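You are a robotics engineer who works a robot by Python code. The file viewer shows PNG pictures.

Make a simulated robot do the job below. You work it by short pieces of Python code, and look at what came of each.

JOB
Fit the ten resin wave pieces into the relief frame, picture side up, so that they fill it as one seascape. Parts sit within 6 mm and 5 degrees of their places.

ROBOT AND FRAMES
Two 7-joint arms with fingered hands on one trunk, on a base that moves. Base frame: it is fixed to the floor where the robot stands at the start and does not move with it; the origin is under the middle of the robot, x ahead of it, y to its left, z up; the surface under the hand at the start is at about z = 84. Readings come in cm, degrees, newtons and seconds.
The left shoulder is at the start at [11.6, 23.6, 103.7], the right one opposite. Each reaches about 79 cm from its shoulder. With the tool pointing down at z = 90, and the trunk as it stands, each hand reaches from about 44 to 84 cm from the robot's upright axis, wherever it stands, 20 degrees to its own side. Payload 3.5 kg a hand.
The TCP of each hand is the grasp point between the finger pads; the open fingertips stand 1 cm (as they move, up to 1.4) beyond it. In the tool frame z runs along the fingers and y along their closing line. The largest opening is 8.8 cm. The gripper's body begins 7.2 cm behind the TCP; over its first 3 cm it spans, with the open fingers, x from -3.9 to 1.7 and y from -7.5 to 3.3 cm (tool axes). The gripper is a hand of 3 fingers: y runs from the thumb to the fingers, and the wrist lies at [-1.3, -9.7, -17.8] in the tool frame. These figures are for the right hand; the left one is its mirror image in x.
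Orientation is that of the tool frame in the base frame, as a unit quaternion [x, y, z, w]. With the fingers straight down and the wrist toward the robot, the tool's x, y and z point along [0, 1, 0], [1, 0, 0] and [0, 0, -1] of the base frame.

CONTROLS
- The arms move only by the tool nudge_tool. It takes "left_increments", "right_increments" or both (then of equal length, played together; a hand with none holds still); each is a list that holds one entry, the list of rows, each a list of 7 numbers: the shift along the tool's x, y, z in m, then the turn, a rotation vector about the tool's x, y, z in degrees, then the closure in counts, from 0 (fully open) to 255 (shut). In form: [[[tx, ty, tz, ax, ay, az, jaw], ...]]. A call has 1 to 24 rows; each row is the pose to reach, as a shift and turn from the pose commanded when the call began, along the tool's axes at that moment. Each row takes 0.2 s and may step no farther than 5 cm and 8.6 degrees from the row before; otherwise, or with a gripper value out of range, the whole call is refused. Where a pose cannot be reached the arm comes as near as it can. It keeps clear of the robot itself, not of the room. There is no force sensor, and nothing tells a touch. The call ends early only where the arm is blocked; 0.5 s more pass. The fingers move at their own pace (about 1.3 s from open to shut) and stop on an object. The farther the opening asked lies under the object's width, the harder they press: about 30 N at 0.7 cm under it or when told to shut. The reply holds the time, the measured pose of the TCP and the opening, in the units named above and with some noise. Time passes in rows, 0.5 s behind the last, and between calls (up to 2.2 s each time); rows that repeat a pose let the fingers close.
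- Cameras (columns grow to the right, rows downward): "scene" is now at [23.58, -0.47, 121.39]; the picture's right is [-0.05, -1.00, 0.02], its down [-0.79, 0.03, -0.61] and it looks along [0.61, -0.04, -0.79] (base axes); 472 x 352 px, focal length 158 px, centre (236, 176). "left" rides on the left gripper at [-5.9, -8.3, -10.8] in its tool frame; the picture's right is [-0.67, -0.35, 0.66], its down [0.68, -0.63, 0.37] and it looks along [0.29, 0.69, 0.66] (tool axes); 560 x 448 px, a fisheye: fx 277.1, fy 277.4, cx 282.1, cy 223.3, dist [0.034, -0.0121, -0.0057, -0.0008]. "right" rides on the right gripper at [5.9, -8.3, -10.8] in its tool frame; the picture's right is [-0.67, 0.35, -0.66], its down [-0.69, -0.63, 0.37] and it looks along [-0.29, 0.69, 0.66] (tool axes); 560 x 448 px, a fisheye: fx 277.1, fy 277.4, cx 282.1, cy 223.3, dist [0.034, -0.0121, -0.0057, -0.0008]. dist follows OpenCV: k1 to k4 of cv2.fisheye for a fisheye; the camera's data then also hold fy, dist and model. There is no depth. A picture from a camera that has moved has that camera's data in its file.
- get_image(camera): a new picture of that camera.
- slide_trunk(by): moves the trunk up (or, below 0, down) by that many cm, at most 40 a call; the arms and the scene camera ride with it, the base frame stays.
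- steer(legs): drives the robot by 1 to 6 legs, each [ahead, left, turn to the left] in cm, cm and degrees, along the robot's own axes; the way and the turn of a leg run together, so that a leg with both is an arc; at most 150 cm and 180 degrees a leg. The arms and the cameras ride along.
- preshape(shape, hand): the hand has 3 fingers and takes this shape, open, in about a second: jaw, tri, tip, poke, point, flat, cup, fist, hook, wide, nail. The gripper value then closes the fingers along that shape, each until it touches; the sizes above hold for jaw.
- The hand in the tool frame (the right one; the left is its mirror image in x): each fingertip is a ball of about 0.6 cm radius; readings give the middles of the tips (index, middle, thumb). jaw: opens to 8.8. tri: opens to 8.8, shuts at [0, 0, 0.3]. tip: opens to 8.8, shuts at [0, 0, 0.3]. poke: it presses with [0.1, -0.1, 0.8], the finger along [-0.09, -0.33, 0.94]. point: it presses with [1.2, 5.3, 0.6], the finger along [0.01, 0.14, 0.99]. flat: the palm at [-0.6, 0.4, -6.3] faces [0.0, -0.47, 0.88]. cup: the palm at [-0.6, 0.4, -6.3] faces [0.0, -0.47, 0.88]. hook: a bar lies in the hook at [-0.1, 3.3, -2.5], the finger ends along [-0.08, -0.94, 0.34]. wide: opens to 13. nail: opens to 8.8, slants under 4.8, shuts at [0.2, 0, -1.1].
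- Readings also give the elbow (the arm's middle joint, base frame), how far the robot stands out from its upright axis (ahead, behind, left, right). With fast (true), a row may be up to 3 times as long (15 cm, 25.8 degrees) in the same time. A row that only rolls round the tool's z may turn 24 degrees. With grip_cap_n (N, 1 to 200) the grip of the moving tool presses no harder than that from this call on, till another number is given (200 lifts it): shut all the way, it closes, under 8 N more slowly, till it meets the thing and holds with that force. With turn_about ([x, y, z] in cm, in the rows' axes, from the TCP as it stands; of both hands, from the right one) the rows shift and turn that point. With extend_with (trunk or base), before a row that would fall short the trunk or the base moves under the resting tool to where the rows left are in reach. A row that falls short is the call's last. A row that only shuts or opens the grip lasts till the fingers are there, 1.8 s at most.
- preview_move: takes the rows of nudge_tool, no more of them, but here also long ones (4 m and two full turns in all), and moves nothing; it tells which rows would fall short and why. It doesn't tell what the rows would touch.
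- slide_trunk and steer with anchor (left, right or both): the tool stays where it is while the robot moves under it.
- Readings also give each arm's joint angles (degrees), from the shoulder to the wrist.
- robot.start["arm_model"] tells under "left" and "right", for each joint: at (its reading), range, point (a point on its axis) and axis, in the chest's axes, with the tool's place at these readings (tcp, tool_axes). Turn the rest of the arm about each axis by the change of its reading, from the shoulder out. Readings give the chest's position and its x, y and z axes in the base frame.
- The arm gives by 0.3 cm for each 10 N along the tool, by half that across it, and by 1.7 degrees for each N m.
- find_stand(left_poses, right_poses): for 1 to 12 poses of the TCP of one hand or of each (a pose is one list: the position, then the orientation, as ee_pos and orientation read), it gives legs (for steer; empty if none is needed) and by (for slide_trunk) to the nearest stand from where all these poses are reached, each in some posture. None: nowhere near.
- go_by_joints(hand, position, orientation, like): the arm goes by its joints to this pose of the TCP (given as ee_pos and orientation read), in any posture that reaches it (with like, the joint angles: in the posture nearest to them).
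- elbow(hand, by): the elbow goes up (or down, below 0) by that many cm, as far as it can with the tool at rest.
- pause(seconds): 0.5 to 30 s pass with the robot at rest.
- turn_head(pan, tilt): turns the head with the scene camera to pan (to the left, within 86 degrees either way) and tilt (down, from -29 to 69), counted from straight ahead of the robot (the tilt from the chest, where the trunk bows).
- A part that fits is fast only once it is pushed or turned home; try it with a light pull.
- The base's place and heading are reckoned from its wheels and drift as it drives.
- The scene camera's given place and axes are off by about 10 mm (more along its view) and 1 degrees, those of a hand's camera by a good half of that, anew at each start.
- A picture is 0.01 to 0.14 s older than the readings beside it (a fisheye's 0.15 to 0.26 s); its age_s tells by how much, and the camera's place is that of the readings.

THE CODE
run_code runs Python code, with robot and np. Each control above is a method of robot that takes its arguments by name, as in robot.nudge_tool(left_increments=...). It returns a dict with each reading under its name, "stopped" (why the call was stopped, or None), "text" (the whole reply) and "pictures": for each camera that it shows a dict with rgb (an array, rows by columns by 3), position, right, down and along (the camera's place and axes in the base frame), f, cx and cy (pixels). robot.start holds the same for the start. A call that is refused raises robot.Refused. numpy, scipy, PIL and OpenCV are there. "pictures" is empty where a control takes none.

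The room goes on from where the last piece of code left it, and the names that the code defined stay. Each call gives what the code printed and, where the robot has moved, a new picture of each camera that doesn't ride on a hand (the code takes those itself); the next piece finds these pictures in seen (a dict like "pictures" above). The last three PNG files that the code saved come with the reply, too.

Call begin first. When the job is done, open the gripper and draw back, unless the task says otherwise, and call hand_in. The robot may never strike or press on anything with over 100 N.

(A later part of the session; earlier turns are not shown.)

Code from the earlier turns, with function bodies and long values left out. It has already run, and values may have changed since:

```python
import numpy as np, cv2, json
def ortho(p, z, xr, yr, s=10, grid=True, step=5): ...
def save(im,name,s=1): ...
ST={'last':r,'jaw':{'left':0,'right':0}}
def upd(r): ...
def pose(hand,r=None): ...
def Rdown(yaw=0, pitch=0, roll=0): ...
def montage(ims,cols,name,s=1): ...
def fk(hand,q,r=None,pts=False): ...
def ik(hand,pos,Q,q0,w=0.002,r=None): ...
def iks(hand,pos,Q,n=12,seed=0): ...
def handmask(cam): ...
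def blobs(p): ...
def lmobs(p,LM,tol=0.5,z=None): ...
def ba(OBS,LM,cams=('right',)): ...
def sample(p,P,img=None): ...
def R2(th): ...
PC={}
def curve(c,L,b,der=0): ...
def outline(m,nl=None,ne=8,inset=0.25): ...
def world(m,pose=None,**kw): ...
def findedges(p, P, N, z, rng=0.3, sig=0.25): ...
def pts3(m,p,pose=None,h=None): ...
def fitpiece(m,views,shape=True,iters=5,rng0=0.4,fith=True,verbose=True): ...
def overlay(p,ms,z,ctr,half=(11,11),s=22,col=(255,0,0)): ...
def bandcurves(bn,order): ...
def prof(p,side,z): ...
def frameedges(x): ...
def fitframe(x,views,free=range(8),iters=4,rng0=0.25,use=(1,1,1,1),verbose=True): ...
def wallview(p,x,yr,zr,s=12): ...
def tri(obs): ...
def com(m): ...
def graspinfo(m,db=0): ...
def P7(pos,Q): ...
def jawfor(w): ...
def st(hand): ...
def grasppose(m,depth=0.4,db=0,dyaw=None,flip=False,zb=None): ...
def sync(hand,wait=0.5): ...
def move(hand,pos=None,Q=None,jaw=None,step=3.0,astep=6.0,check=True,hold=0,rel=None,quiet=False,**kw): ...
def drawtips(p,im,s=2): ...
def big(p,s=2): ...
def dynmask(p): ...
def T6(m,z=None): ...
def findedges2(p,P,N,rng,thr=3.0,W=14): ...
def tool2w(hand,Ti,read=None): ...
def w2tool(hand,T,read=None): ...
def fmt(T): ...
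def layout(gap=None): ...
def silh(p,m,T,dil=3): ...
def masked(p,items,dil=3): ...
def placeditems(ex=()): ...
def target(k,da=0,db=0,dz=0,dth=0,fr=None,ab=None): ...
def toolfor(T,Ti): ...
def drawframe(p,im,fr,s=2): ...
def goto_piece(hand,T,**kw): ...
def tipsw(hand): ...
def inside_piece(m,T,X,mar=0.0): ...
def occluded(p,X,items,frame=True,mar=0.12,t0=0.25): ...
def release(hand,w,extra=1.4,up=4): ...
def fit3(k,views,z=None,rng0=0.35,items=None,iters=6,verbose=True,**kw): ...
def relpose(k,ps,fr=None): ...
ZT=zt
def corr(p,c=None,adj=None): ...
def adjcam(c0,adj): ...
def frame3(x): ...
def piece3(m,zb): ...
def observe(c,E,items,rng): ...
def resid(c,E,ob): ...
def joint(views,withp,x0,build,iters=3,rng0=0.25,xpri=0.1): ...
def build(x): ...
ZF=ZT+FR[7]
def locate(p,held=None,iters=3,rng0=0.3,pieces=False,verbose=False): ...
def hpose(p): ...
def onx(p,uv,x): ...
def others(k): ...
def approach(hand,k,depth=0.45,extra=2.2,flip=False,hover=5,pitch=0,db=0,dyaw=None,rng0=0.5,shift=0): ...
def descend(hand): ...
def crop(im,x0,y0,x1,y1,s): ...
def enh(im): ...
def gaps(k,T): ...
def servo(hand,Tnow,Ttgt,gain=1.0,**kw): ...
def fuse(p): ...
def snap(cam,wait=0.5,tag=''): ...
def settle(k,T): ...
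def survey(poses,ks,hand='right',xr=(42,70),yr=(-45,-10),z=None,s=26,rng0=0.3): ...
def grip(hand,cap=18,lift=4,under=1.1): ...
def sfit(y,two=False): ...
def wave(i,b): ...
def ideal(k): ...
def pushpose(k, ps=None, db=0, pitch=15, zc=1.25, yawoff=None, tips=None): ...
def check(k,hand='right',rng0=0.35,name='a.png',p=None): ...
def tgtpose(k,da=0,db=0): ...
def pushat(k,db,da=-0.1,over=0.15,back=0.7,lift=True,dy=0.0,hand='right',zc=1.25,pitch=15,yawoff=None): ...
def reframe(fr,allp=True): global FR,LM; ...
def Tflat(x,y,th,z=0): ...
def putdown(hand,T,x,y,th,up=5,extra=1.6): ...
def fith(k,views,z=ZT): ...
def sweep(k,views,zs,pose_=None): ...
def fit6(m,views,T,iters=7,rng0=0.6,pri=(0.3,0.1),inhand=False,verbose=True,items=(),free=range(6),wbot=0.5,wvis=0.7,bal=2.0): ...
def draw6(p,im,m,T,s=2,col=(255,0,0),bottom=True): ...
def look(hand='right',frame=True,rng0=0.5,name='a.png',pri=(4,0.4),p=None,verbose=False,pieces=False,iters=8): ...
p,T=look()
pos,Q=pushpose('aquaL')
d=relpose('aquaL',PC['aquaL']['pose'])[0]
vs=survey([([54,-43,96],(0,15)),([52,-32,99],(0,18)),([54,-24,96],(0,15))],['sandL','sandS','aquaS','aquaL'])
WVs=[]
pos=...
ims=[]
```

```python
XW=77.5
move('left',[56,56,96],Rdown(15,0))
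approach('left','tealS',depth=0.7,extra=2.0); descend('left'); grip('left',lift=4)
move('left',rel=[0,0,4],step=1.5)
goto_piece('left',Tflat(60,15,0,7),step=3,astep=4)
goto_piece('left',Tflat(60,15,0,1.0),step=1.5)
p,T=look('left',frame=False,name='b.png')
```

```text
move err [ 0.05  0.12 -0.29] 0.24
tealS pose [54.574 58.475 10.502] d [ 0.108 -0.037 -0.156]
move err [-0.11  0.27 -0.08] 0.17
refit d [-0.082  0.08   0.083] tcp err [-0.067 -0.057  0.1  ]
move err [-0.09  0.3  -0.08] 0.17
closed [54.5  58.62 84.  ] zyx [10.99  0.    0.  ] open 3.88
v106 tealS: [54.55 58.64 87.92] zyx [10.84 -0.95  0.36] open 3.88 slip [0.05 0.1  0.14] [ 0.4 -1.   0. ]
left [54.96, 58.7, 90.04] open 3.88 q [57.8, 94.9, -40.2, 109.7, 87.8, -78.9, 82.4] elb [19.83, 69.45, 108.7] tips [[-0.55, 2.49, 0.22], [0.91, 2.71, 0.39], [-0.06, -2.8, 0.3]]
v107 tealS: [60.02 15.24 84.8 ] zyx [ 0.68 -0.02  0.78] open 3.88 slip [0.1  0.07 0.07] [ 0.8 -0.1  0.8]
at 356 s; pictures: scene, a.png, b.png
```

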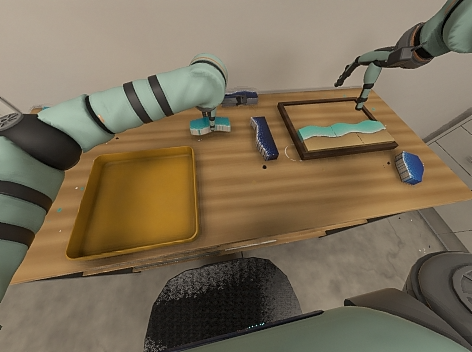

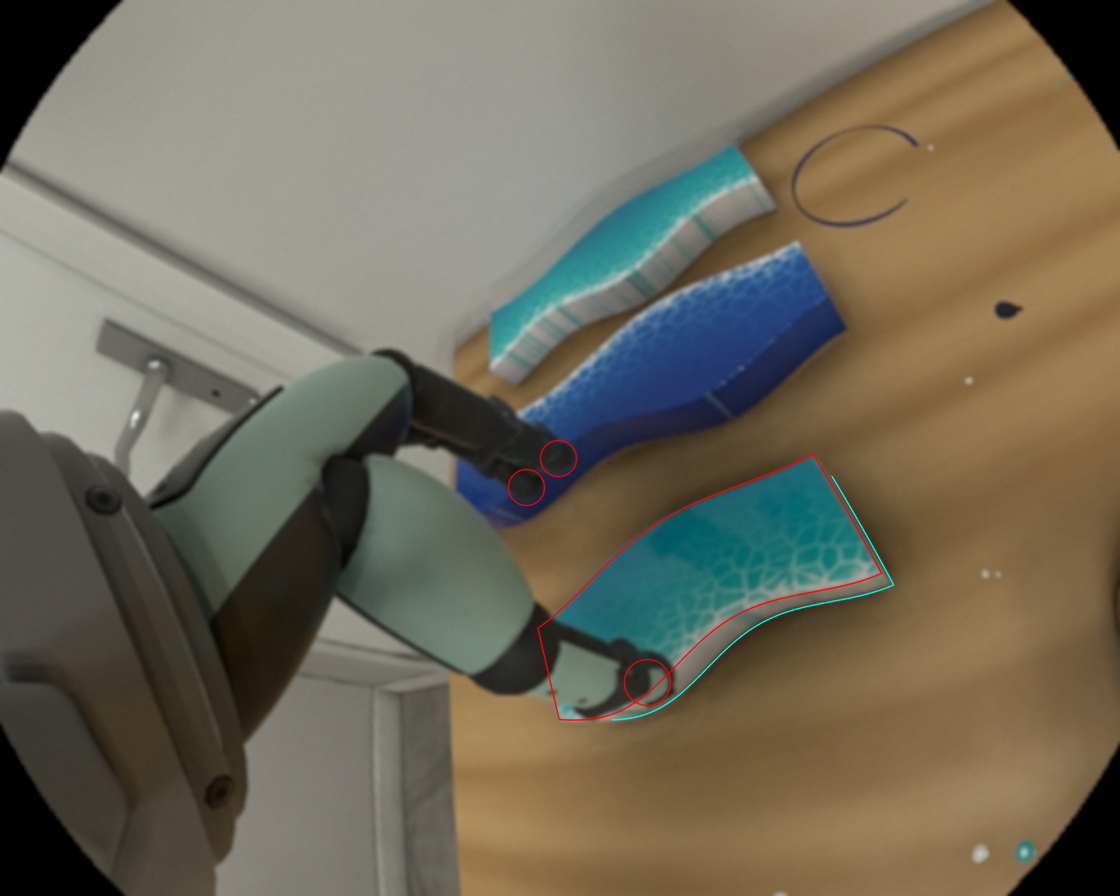

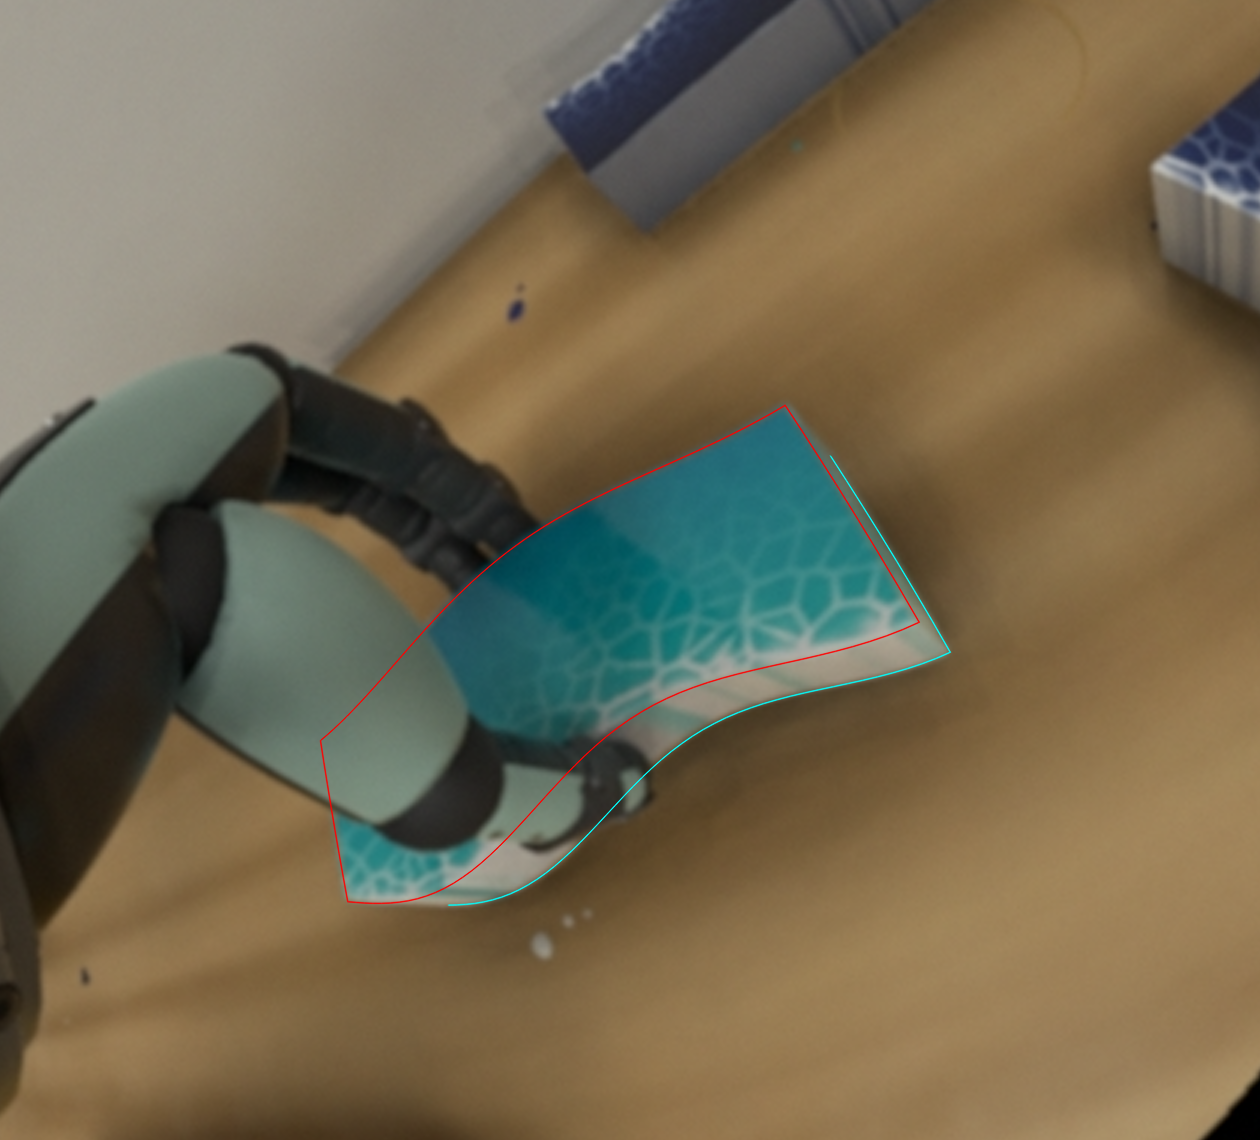

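```python
putdown('left',T,60,15,0)
pa=snap('left'); PC['tealS']['pose']=fit3('tealS',[pa],rng0=0.5,items=[],verbose=False); print(PC['tealS']['pose'])
move('left',rel=[0,0,3],jaw=0)
move('left',[62,58,95],Rdown(0,0))
approach('left','blueL',depth=0.8,extra=1.7,flip=True); print(ST['grasp'][:4])
p=descend('left'); save(drawtips(p,big(p)),'b.png',0.8)
```

```text
move err [-0.05  0.28 -0.14] 0.41
[59.94  14.989 -0.58 ]
blueL pose [ 64.107  59.974 179.898] d [0.121 0.089 0.155]
('blueL', array([64.344, 60.091, 86.2  ]), np.float64(360.54836351160355), 4.054260643255752)
refit d [-0.045  0.011 -0.311] tcp err [ 0.049 -0.13  -0.01 ]
tcp err [-0.071  0.16  -0.03 ]
at 372 s; pictures: scene, a.png, b.png
```

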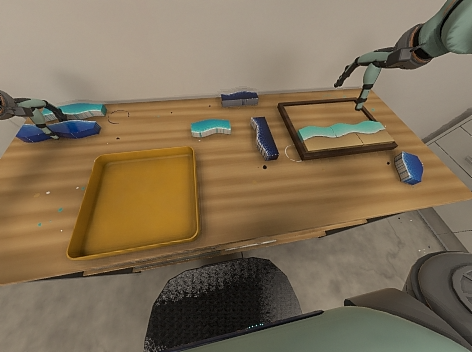

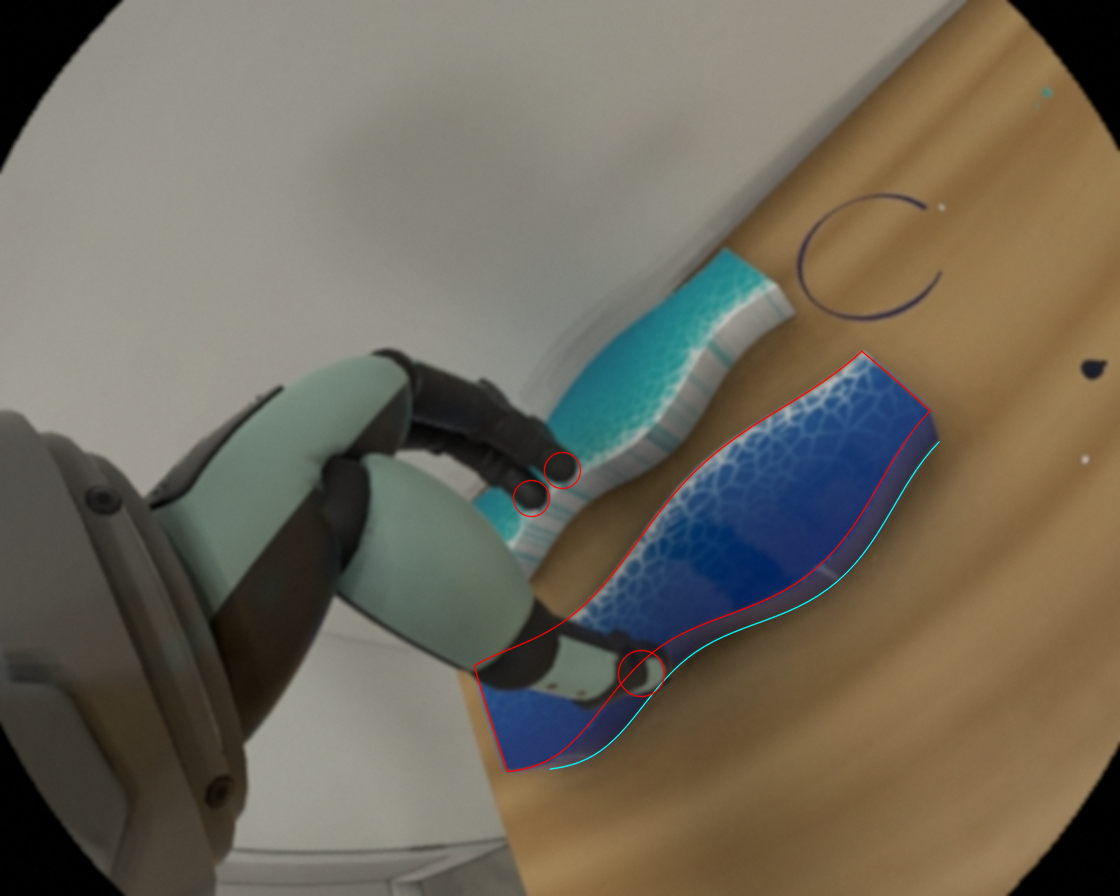

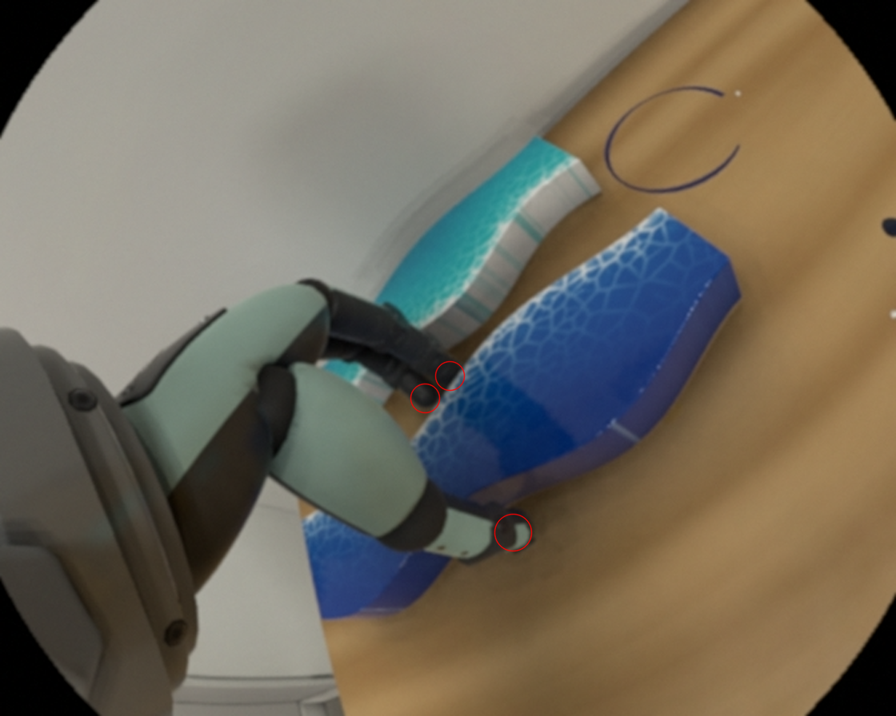

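```python
grip('left',cap=22,lift=4)
move('left',rel=[0,0,3.5],step=1.5)
goto_piece('left',Tflat(62,45,135,7.5),step=2.5,astep=4)
goto_piece('left',Tflat(64.5,36,90,7),step=2.5,astep=4)
goto_piece('left',Tflat(64.5,36,90,1.2),step=1.5)
p,T=look('left',frame=False,name='a.png',rng0=0.8); st('left')
```

```text
closed [64.1  59.84 84.  ] zyx [178.77   0.     0.  ] open 3.29
v112 blueL: [64.16 59.96 87.9 ] zyx [-179.83    0.     -0.17] open 3.37 slip [-0.04  0.04  0.12] [-0.2 -0.   1.4]
left [64.43, 60.14, 90.13] open 3.37 q [62.5, 75.0, -30.4, 80.2, 92.8, -79.4, 40.3] elb [26.82, 66.21, 102.49] tips [[-0.46, 2.17, 0.35], [0.92, 2.02, 0.29], [-0.02, -2.58, 0.14]]
v113 blueL: [64.26 36.13 85.14] zyx [89.33  0.69 -0.79] open 3.23 slip [-0.1  -0.02 -0.02] [-0.9  0.8 -0.7]
left [64.6, 35.9, 87.39] open 3.23 q [80.9, 41.6, -31.6, 53.2, 129.3, -111.7, -29.8] elb [37.9, 51.84, 99.52] tips [[-0.53, 2.19, 0.26], [0.92, 2.03, 0.29], [-0.19, -2.64, 0.36]]
at 385 s; pictures: scene, b.png, a.png
```

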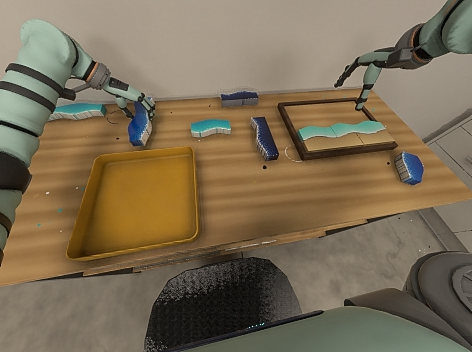

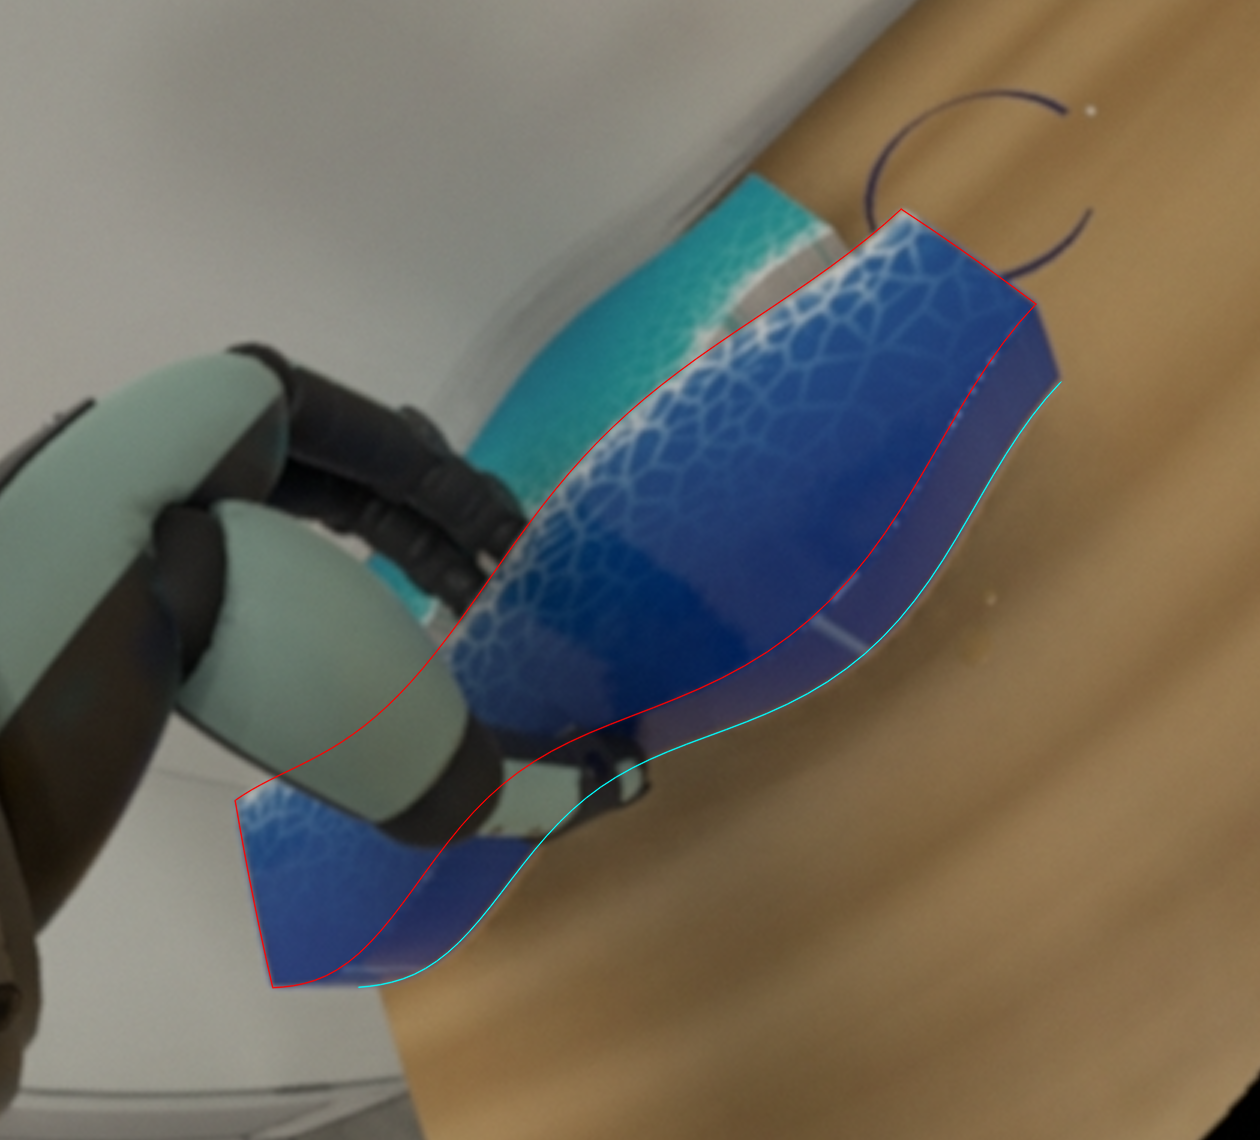

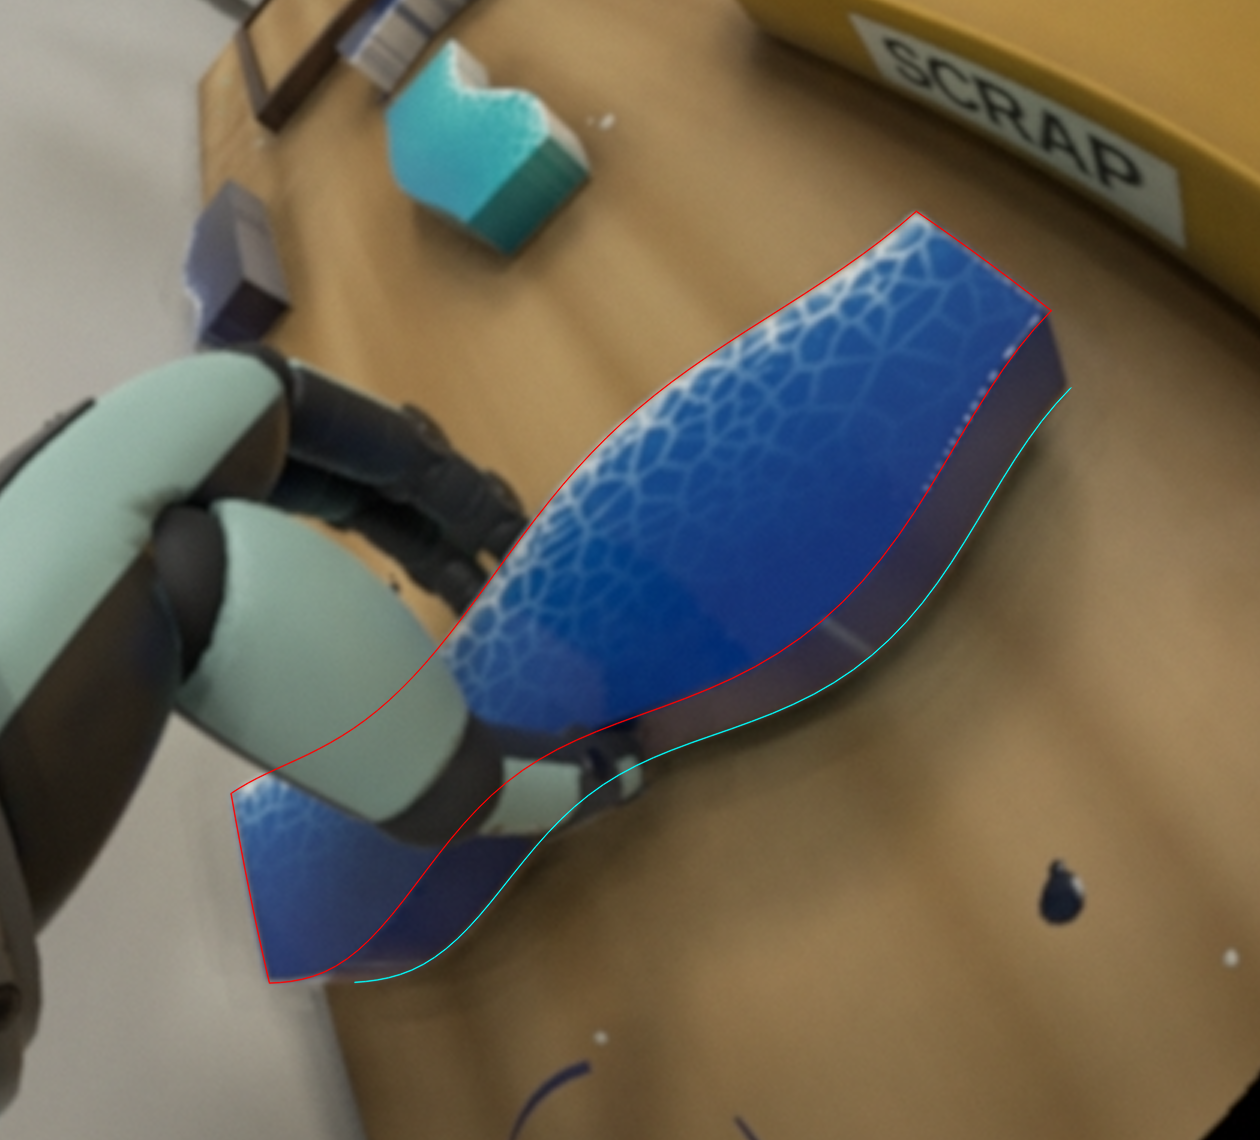

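```python
putdown('left',T,64.5,36,90)
pa=snap('left'); PC['blueL']['pose']=fit3('blueL',[pa],rng0=0.5,items=[],verbose=False); print(PC['blueL']['pose'])
move('left',rel=[0,0,3],jaw=0)
move('left',[62,57,95],Rdown(0,0))
r=upd(robot.preshape(shape='point',hand='left')); sync('left'); st('left'); print(r['left_shape'])
upd(robot.turn_head(pan=35,tilt=35))
p=snap('left'); a=drawtips(p,big(p)); q=snap('scene',0); montage([a,big(q,2)],2,'a.png',0.85)
```

```text
[64.575 36.069 89.24 ]
move err [0.04 0.17 0.33] 0.18
left [62.01, 56.9, 95.06] open 0.0 q [66.6, 80.2, -31.8, 89.4, 98.5, -85.7, 49.4] elb [25.69, 67.0, 105.2] tips [[-1.1, 5.01, 0.22], [0.8, -0.55, -4.8], [-1.5, 2.57, -2.17]]
point
at 401 s; pictures: scene, a.png
```

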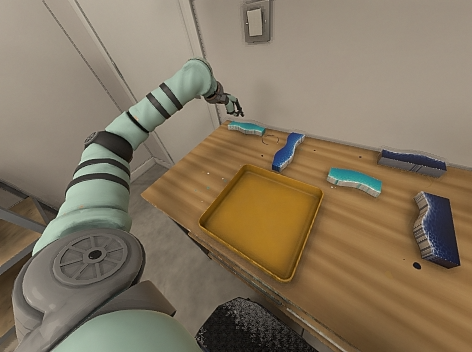

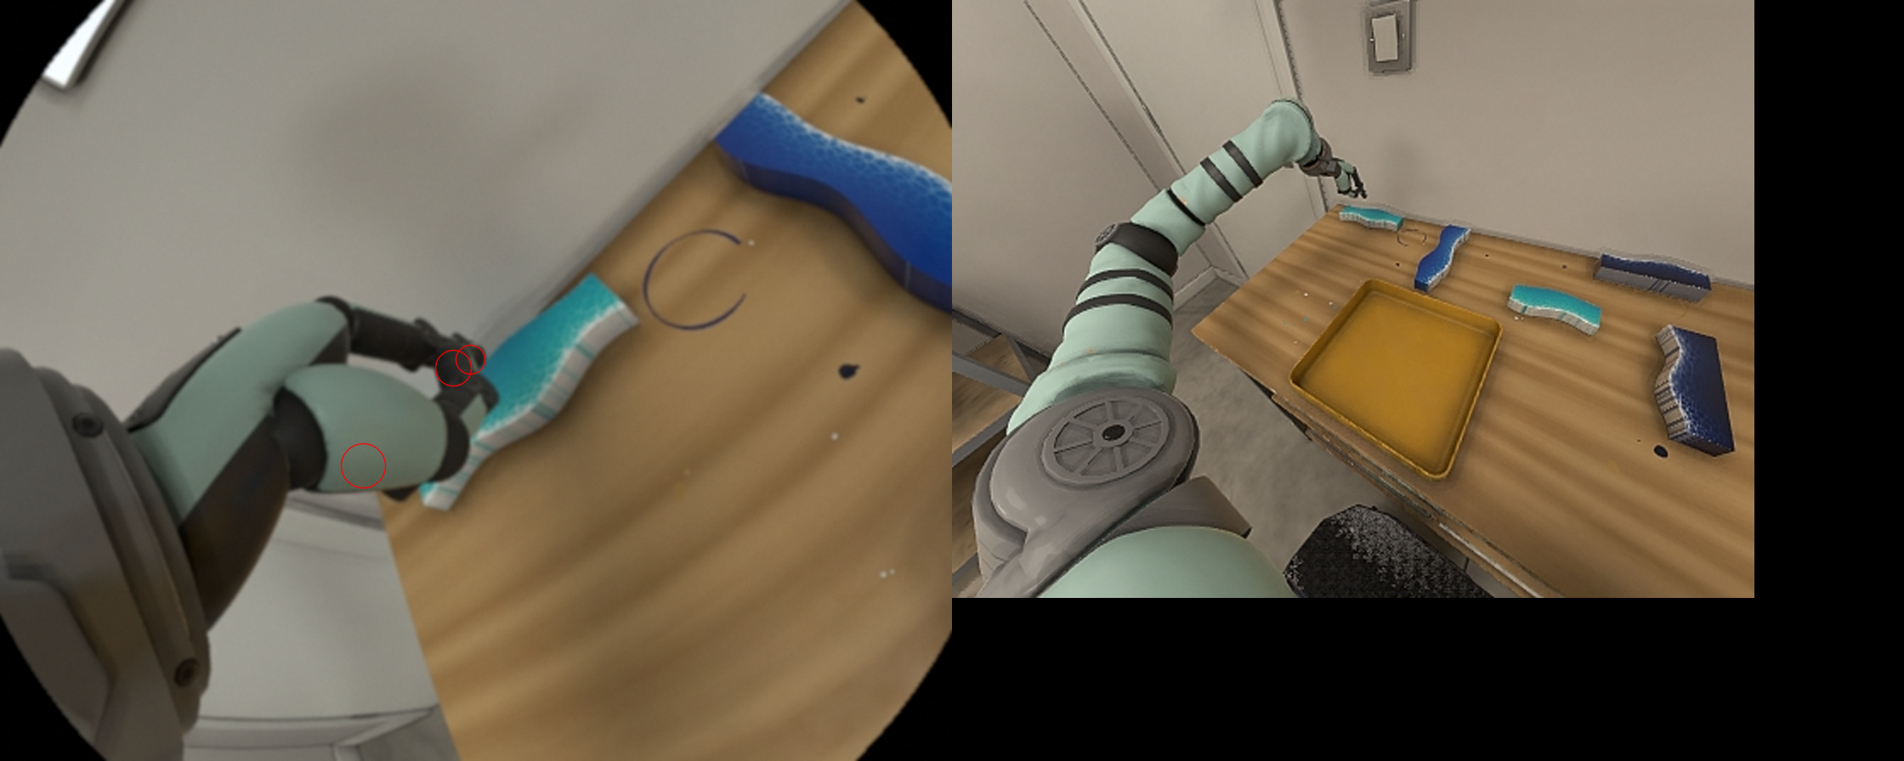

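```python
def pointpose(hand,X,yaw=0,pitch=-4):
    Q=Rdown(yaw,pitch); t=np.array(ST['last'][hand+'_fingertips'][0]); return np.asarray(X,float)-Q.apply(t),Q
def faredge(k,y):
    P,_=world(PC[k],nl=120,inset=0); s_=np.abs(P[:,1]-y)<0.6; return (P[s_,0]+np.sqrt(0.36-(P[s_,1]-y)**2)).max()
def pull(hand,k,y,dist,gap=0.35,depth=0.55,up=3.5):
    x=faredge(k,y)+gap; z=ZT+PC[k]['h']-depth; print('ball at',x,y,z,'wall clearance %.2f'%(XW-x-0.8))
    assert XW-x-0.8>0.4
    pos,Q=pointpose(hand,[x,y,z]); move(hand,pos+[-1.5,0,up],Q,step=2)
    move(hand,pos+[0,0,1.8],Q,step=0.8); upd(robot.pause(seconds=0.5)); e=np.clip(pos+[0,0,1.8]-pose(hand)[0],-0.25,0.25); print('err',e)
    move(hand,pos+e*0.6,Q,step=0.5); print(tipsw(hand)[0])
    move(hand,rel=[-dist-gap,0,0],step=0.4); print(tipsw(hand)[0])
    move(hand,rel=[0.3,0,0]); move(hand,rel=[0,0,up],step=1.2)
pull('left','tealL',PC['tealL']['pose'][1]+5.3,2.0)
move('left',[66,63,93],Rdown(0,0))
p=snap('left'); save(ortho(corr(p),ZT+2.4,(60,80),(45,72),35),'a.png')
```

```text
ball at 75.35013641029035 63.92283246934757 85.85000000000001 wall clearance 1.35
move err [-0.09  0.46 -0.02] 0.55
move err [-0.1   0.29  0.05] 0.5
err [ 0.127 -0.25  -0.05 ]
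move err [-0.03  0.41 -0.07] 0.32
[75.39  64.166 85.757]
[73.292 63.884 86.003]
move err [ 0.08  0.46 -0.02] 0.32
move err [0.01 0.31 0.08] 0.32
at 410 s; pictures: scene, a.png
```

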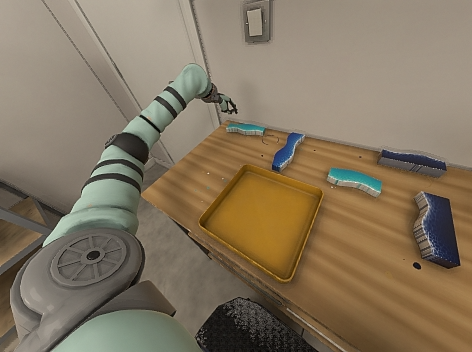

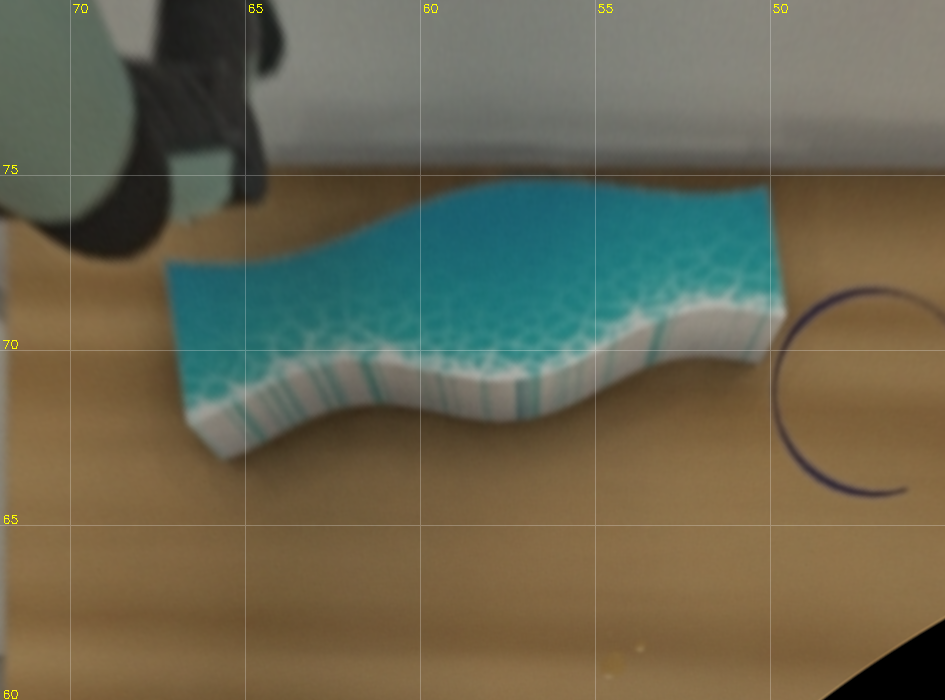

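```python
PC['tealL']['pose']=np.array([71.7,58.5,7.3]); PC['tealL']['pose']=fit3('tealL',[p],rng0=0.6,items=[],iters=8); print(PC['tealL']['pose'])
pull('left','tealL',PC['tealL']['pose'][1]-0.9,4.0)
move('left',[62,60,94],Rdown(0,0))
r=upd(robot.preshape(shape='jaw',hand='left')); sync('left'); st('left')
p=snap('left'); save(ortho(corr(p),ZT+2.4,(60,80),(45,72),35),'a.png')
```

```text
fit6 d [ 0.123 -0.061  0.     0.     0.     1.171] rms 0.34 med 0.31 n 183
[71.823 58.439  8.471]
ball at 75.72843700518399 57.53875383108469 85.85000000000001 wall clearance 0.97
move err [-0.17  0.26 -0.2 ] 0.28
err [-0.108 -0.211  0.069]
move err [-0.08  0.32 -0.07] 0.28
[75.586 57.729 85.828]
move err [-0.09  0.31  0.06] 0.29
[71.224 57.712 85.958]
left [61.94, 60.17, 94.0] open 8.07 q [63.5, 81.8, -30.3, 85.8, 99.3, -82.3, 42.7] elb [24.87, 67.56, 105.08] tips [[-0.51, 5.02, 0.23], [0.85, 5.12, 0.3], [0.02, -5.03, 0.09]]
at 422 s; pictures: scene, a.png
```

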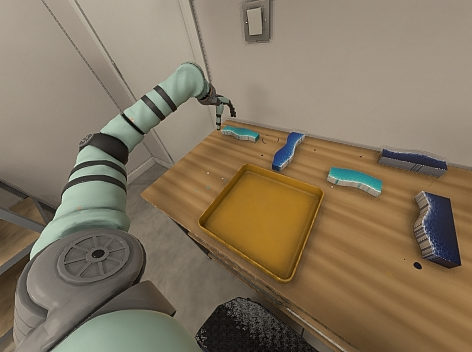

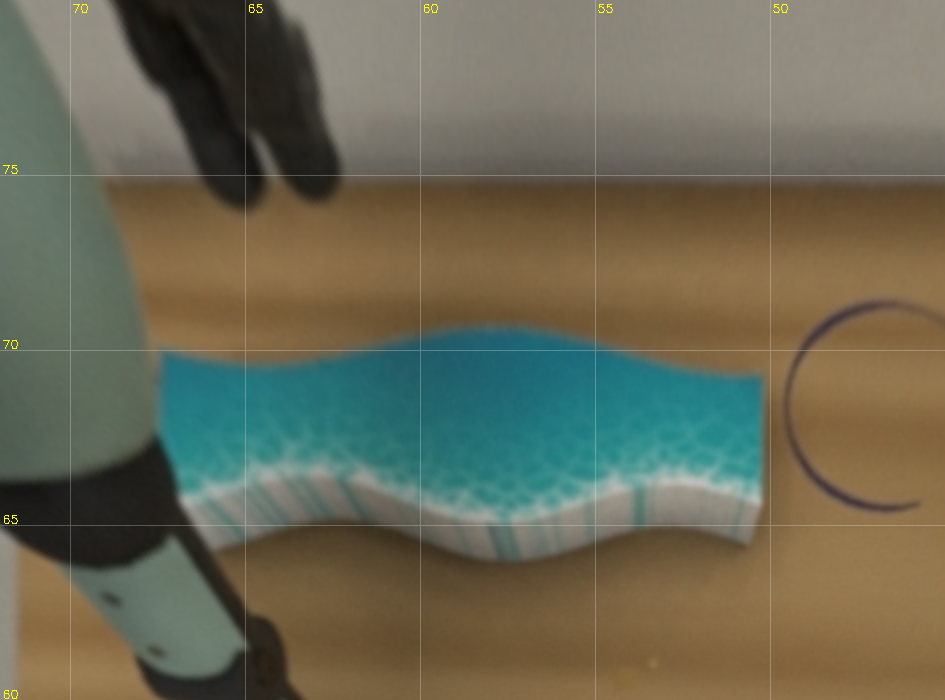

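```python
PC['tealL']['pose']=np.array([67.9,58.8,-1.5]); PC['tealL']['pose']=fit3('tealL',[p],rng0=0.6,items=[],iters=8); print(PC['tealL']['pose'])
upd(robot.turn_head(pan=-15,tilt=42))
move('right',[58,5,96],Rdown(0,0))
approach('right','tealS',depth=0.6); descend('right'); grip('right')
move('right',rel=[0,0,3.5],step=1.5)
goto_piece('right',target('tealS',1.9,0.4,6),step=2.5,astep=5)
goto_piece('right',target('tealS',1.9,0.4,1.4),step=1.2); st('right')
p,T=look(name='b.png')
```

```text
fit6 d [-0.045  0.079  0.     0.     0.     0.239] rms 0.39 med 0.31 n 177
[67.855 58.879 -1.261]
tealS pose [59.875 14.989 -0.242] d [-0.064 -0.001  0.338]
refit d [-0.042  0.028  0.351] tcp err [ 0.028 -0.145  0.11 ]
tcp err [-0.112  0.035 -0.13 ]
closed [60.15 15.03 84.  ] zyx [1.3 0.  0. ] open 3.92
move err [-0.32  0.04  0.06] 0.26
v122 tealS: [59.93 14.97 87.95] zyx [0.76 1.82 0.77] open 3.92 slip [ 0.03 -0.01  0.06] [ 0.7  1.9 -0.4]
right [60.16, 14.96, 90.27] open 3.92 q [95.5, 41.0, -63.2, 95.4, 84.5, -97.4, 94.6] elb [40.12, -14.36, 104.69] tips [[0.57, 2.83, 0.31], [-0.88, 2.63, 0.28], [0.0, -2.59, 0.2]]
right [58.13, -35.54, 89.02] open 3.94 q [53.0, 94.0, -38.5, 77.9, 117.8, -58.6, 4.7] elb [19.31, -35.12, 107.49] tips [[0.49, 2.83, 0.4], [-0.83, 2.7, 0.23], [-0.02, -2.62, 0.35]]
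v123 tealS: piece-LAY [1.82 0.25] z 1.40 yaw 0.70 pitch -1.72 roll -1.67 | adj [ 0.02  0.04 -0.02 -0.01 -0.03  0.07] tcp-cmd [ 0.01 -0.06 -0.02] open 3.94 tipz [3.35 3.54 3.28] slip [-0.08 -0.09 -0.02] [-1.8 -1.9  0.5]
    gaps {'right': 0.31}
at 451 s; pictures: scene, a.png, b.png
```

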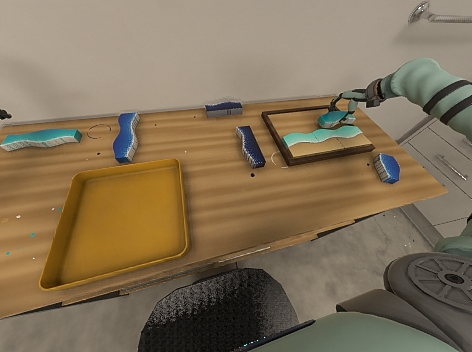

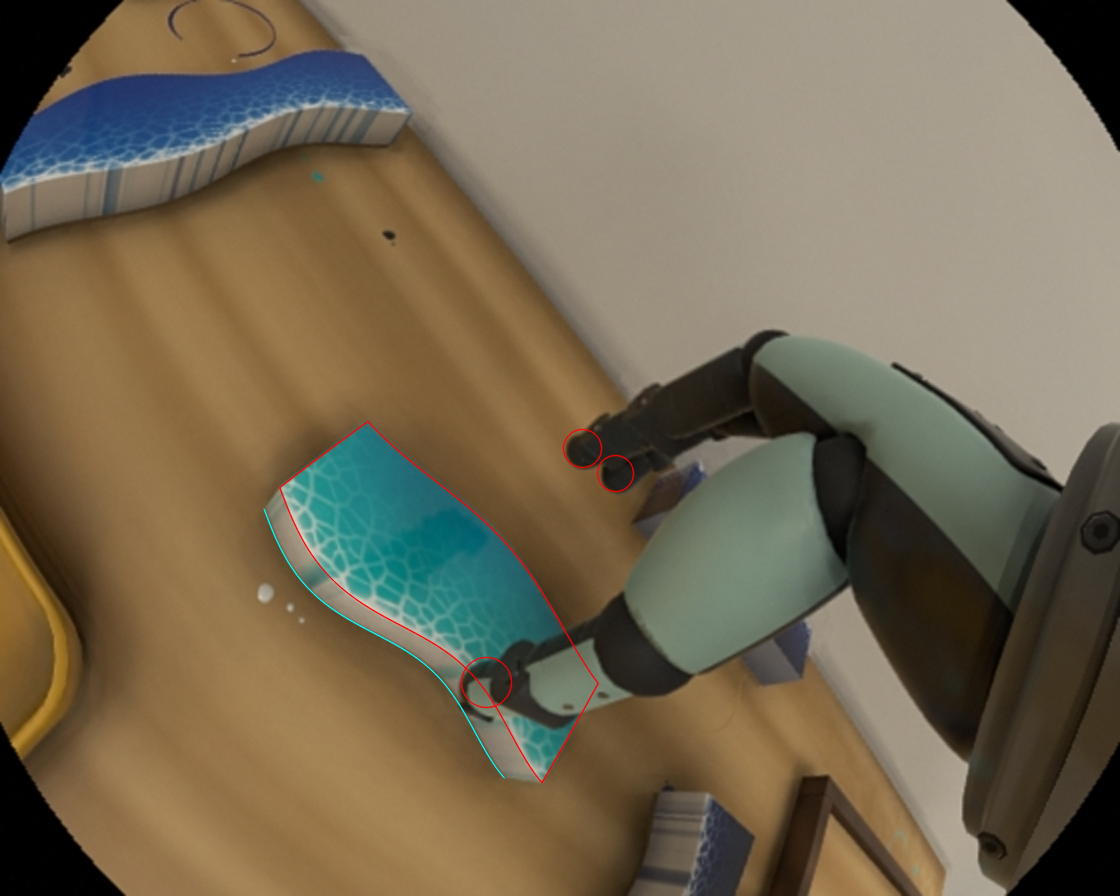

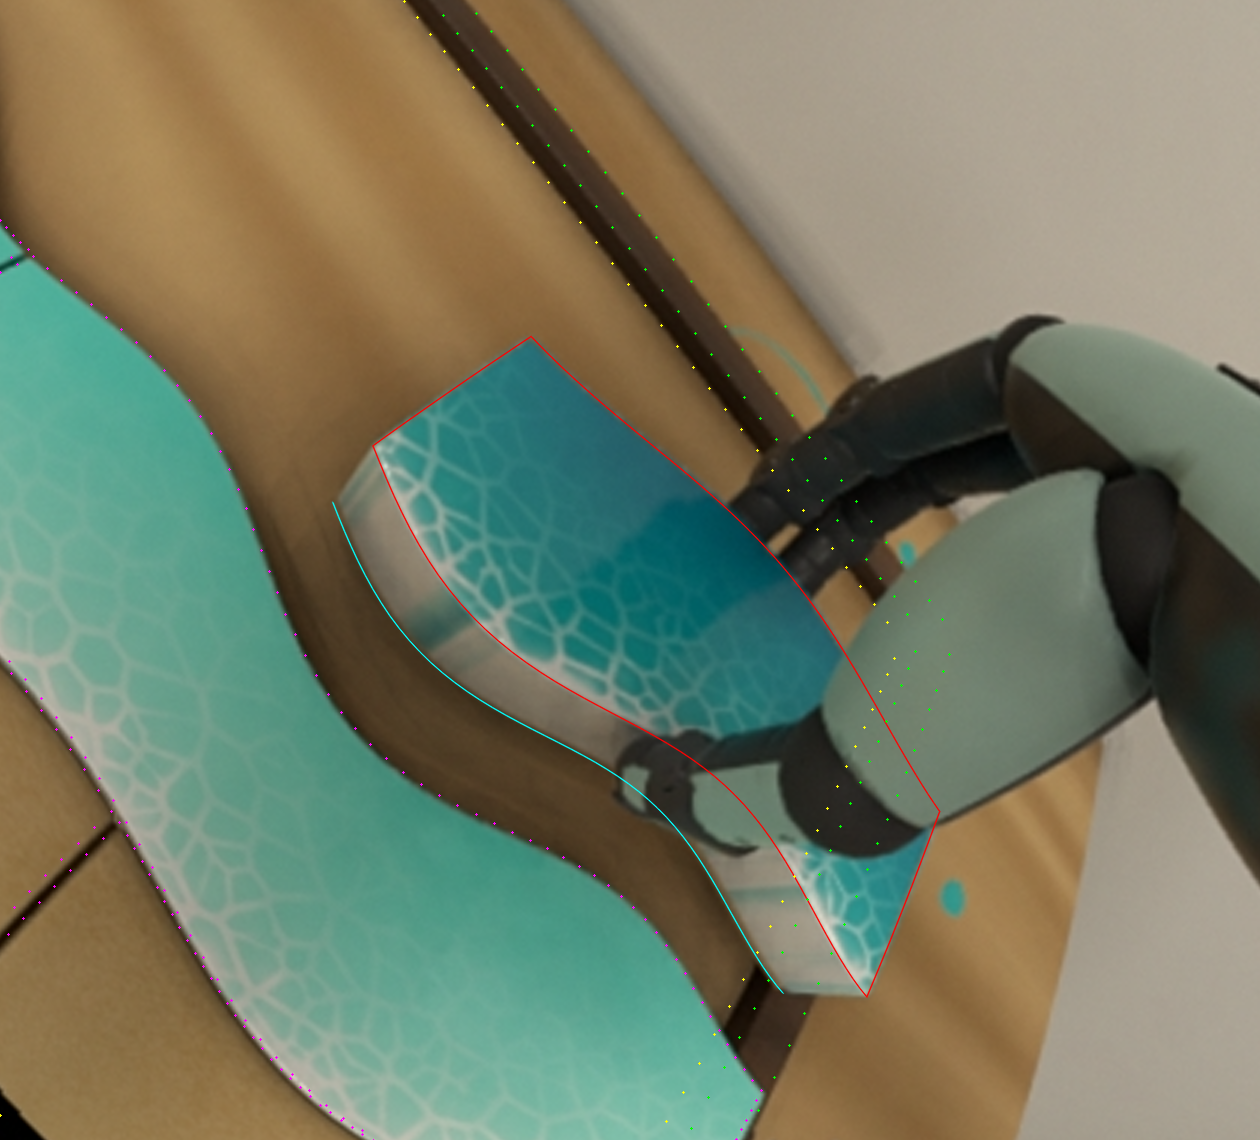

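```python
servo('right',T,target('tealS',1.9,0.3,0.35),step=0.4)
p,T=look(name=None)
servo('right',T,target('tealS',1.9,-0.04,0.1),step=0.15)
p,T=look(name=None)
move('right',rel=[0,0,-min(0.25,max(0.03,T[0][2]-ZF+0.03))],step=0.15)
release('right',4.7,extra=0.9,up=3); settle('tealS',T)
def pushhome(k,rest=0.6,zc=1.4,db=0,dy=0):
    pos,Q=pushpose(k,zc=zc,db=db); move('right',pos+[0.8,0,2.8],Q,jaw=0,hold=2,step=1.5)
    p=check(k,rng0=0.5,name=None)
    tips=np.array(p['read']['right_fingertips'][:2])
    pos,Q=pushpose(k,zc=zc,db=db,tips=tips); d=relpose(k,PC[k]['pose'])[0]
    move('right',pos+[0.7,0,0],Q,step=1.0)
    move('right',pos+[-(d-rest),dy,0],Q,step=0.3)
    PC[k]['pose'][0]-=d-rest
    return check(k,rng0=0.6)
p=pushhome('tealS')
```

```text
v124 tealS: piece-LAY [1.88 0.44] z 0.28 yaw 0.70 pitch 0.01 roll -0.04 | adj [ 0.    0.02 -0.02 -0.05  0.01  0.06] tcp-cmd [-0.05  0.1  -0.07] open 3.89 tipz [2.19 2.28 2.36] slip [-0.    0.04  0.02] [ 0.4 -0.   0.8]
    gaps {'right': 0.49}
v125 tealS: piece-LAY [ 1.81 -0.04] z 0.14 yaw -1.19 pitch 0.09 roll 0.59 | adj [-0.03  0.02 -0.07 -0.08  0.11  0.09] tcp-cmd [-0.15  0.04 -0.04] open 3.92 tipz [2.04 2.12 2.16] slip [ 0.04  0.01 -0.01] [ 0.1  0.1 -1.4]
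    gaps {'right': 0.01}
v126 tealS rel [ 1.895 -0.019 -0.692] {'right': 0.05} tipz [4.21 4.14 6.92] tcp-cmd [-0.12  0.12  0.01]
v127 tealS rel [ 0.788 -0.183  0.319] {'right': -0.11, 'aquaL': 0.9} tipz [1.51 1.4  4.14] tcp-cmd [-0.05  0.05 -0.01]
at 470 s; pictures: scene, a.png
```

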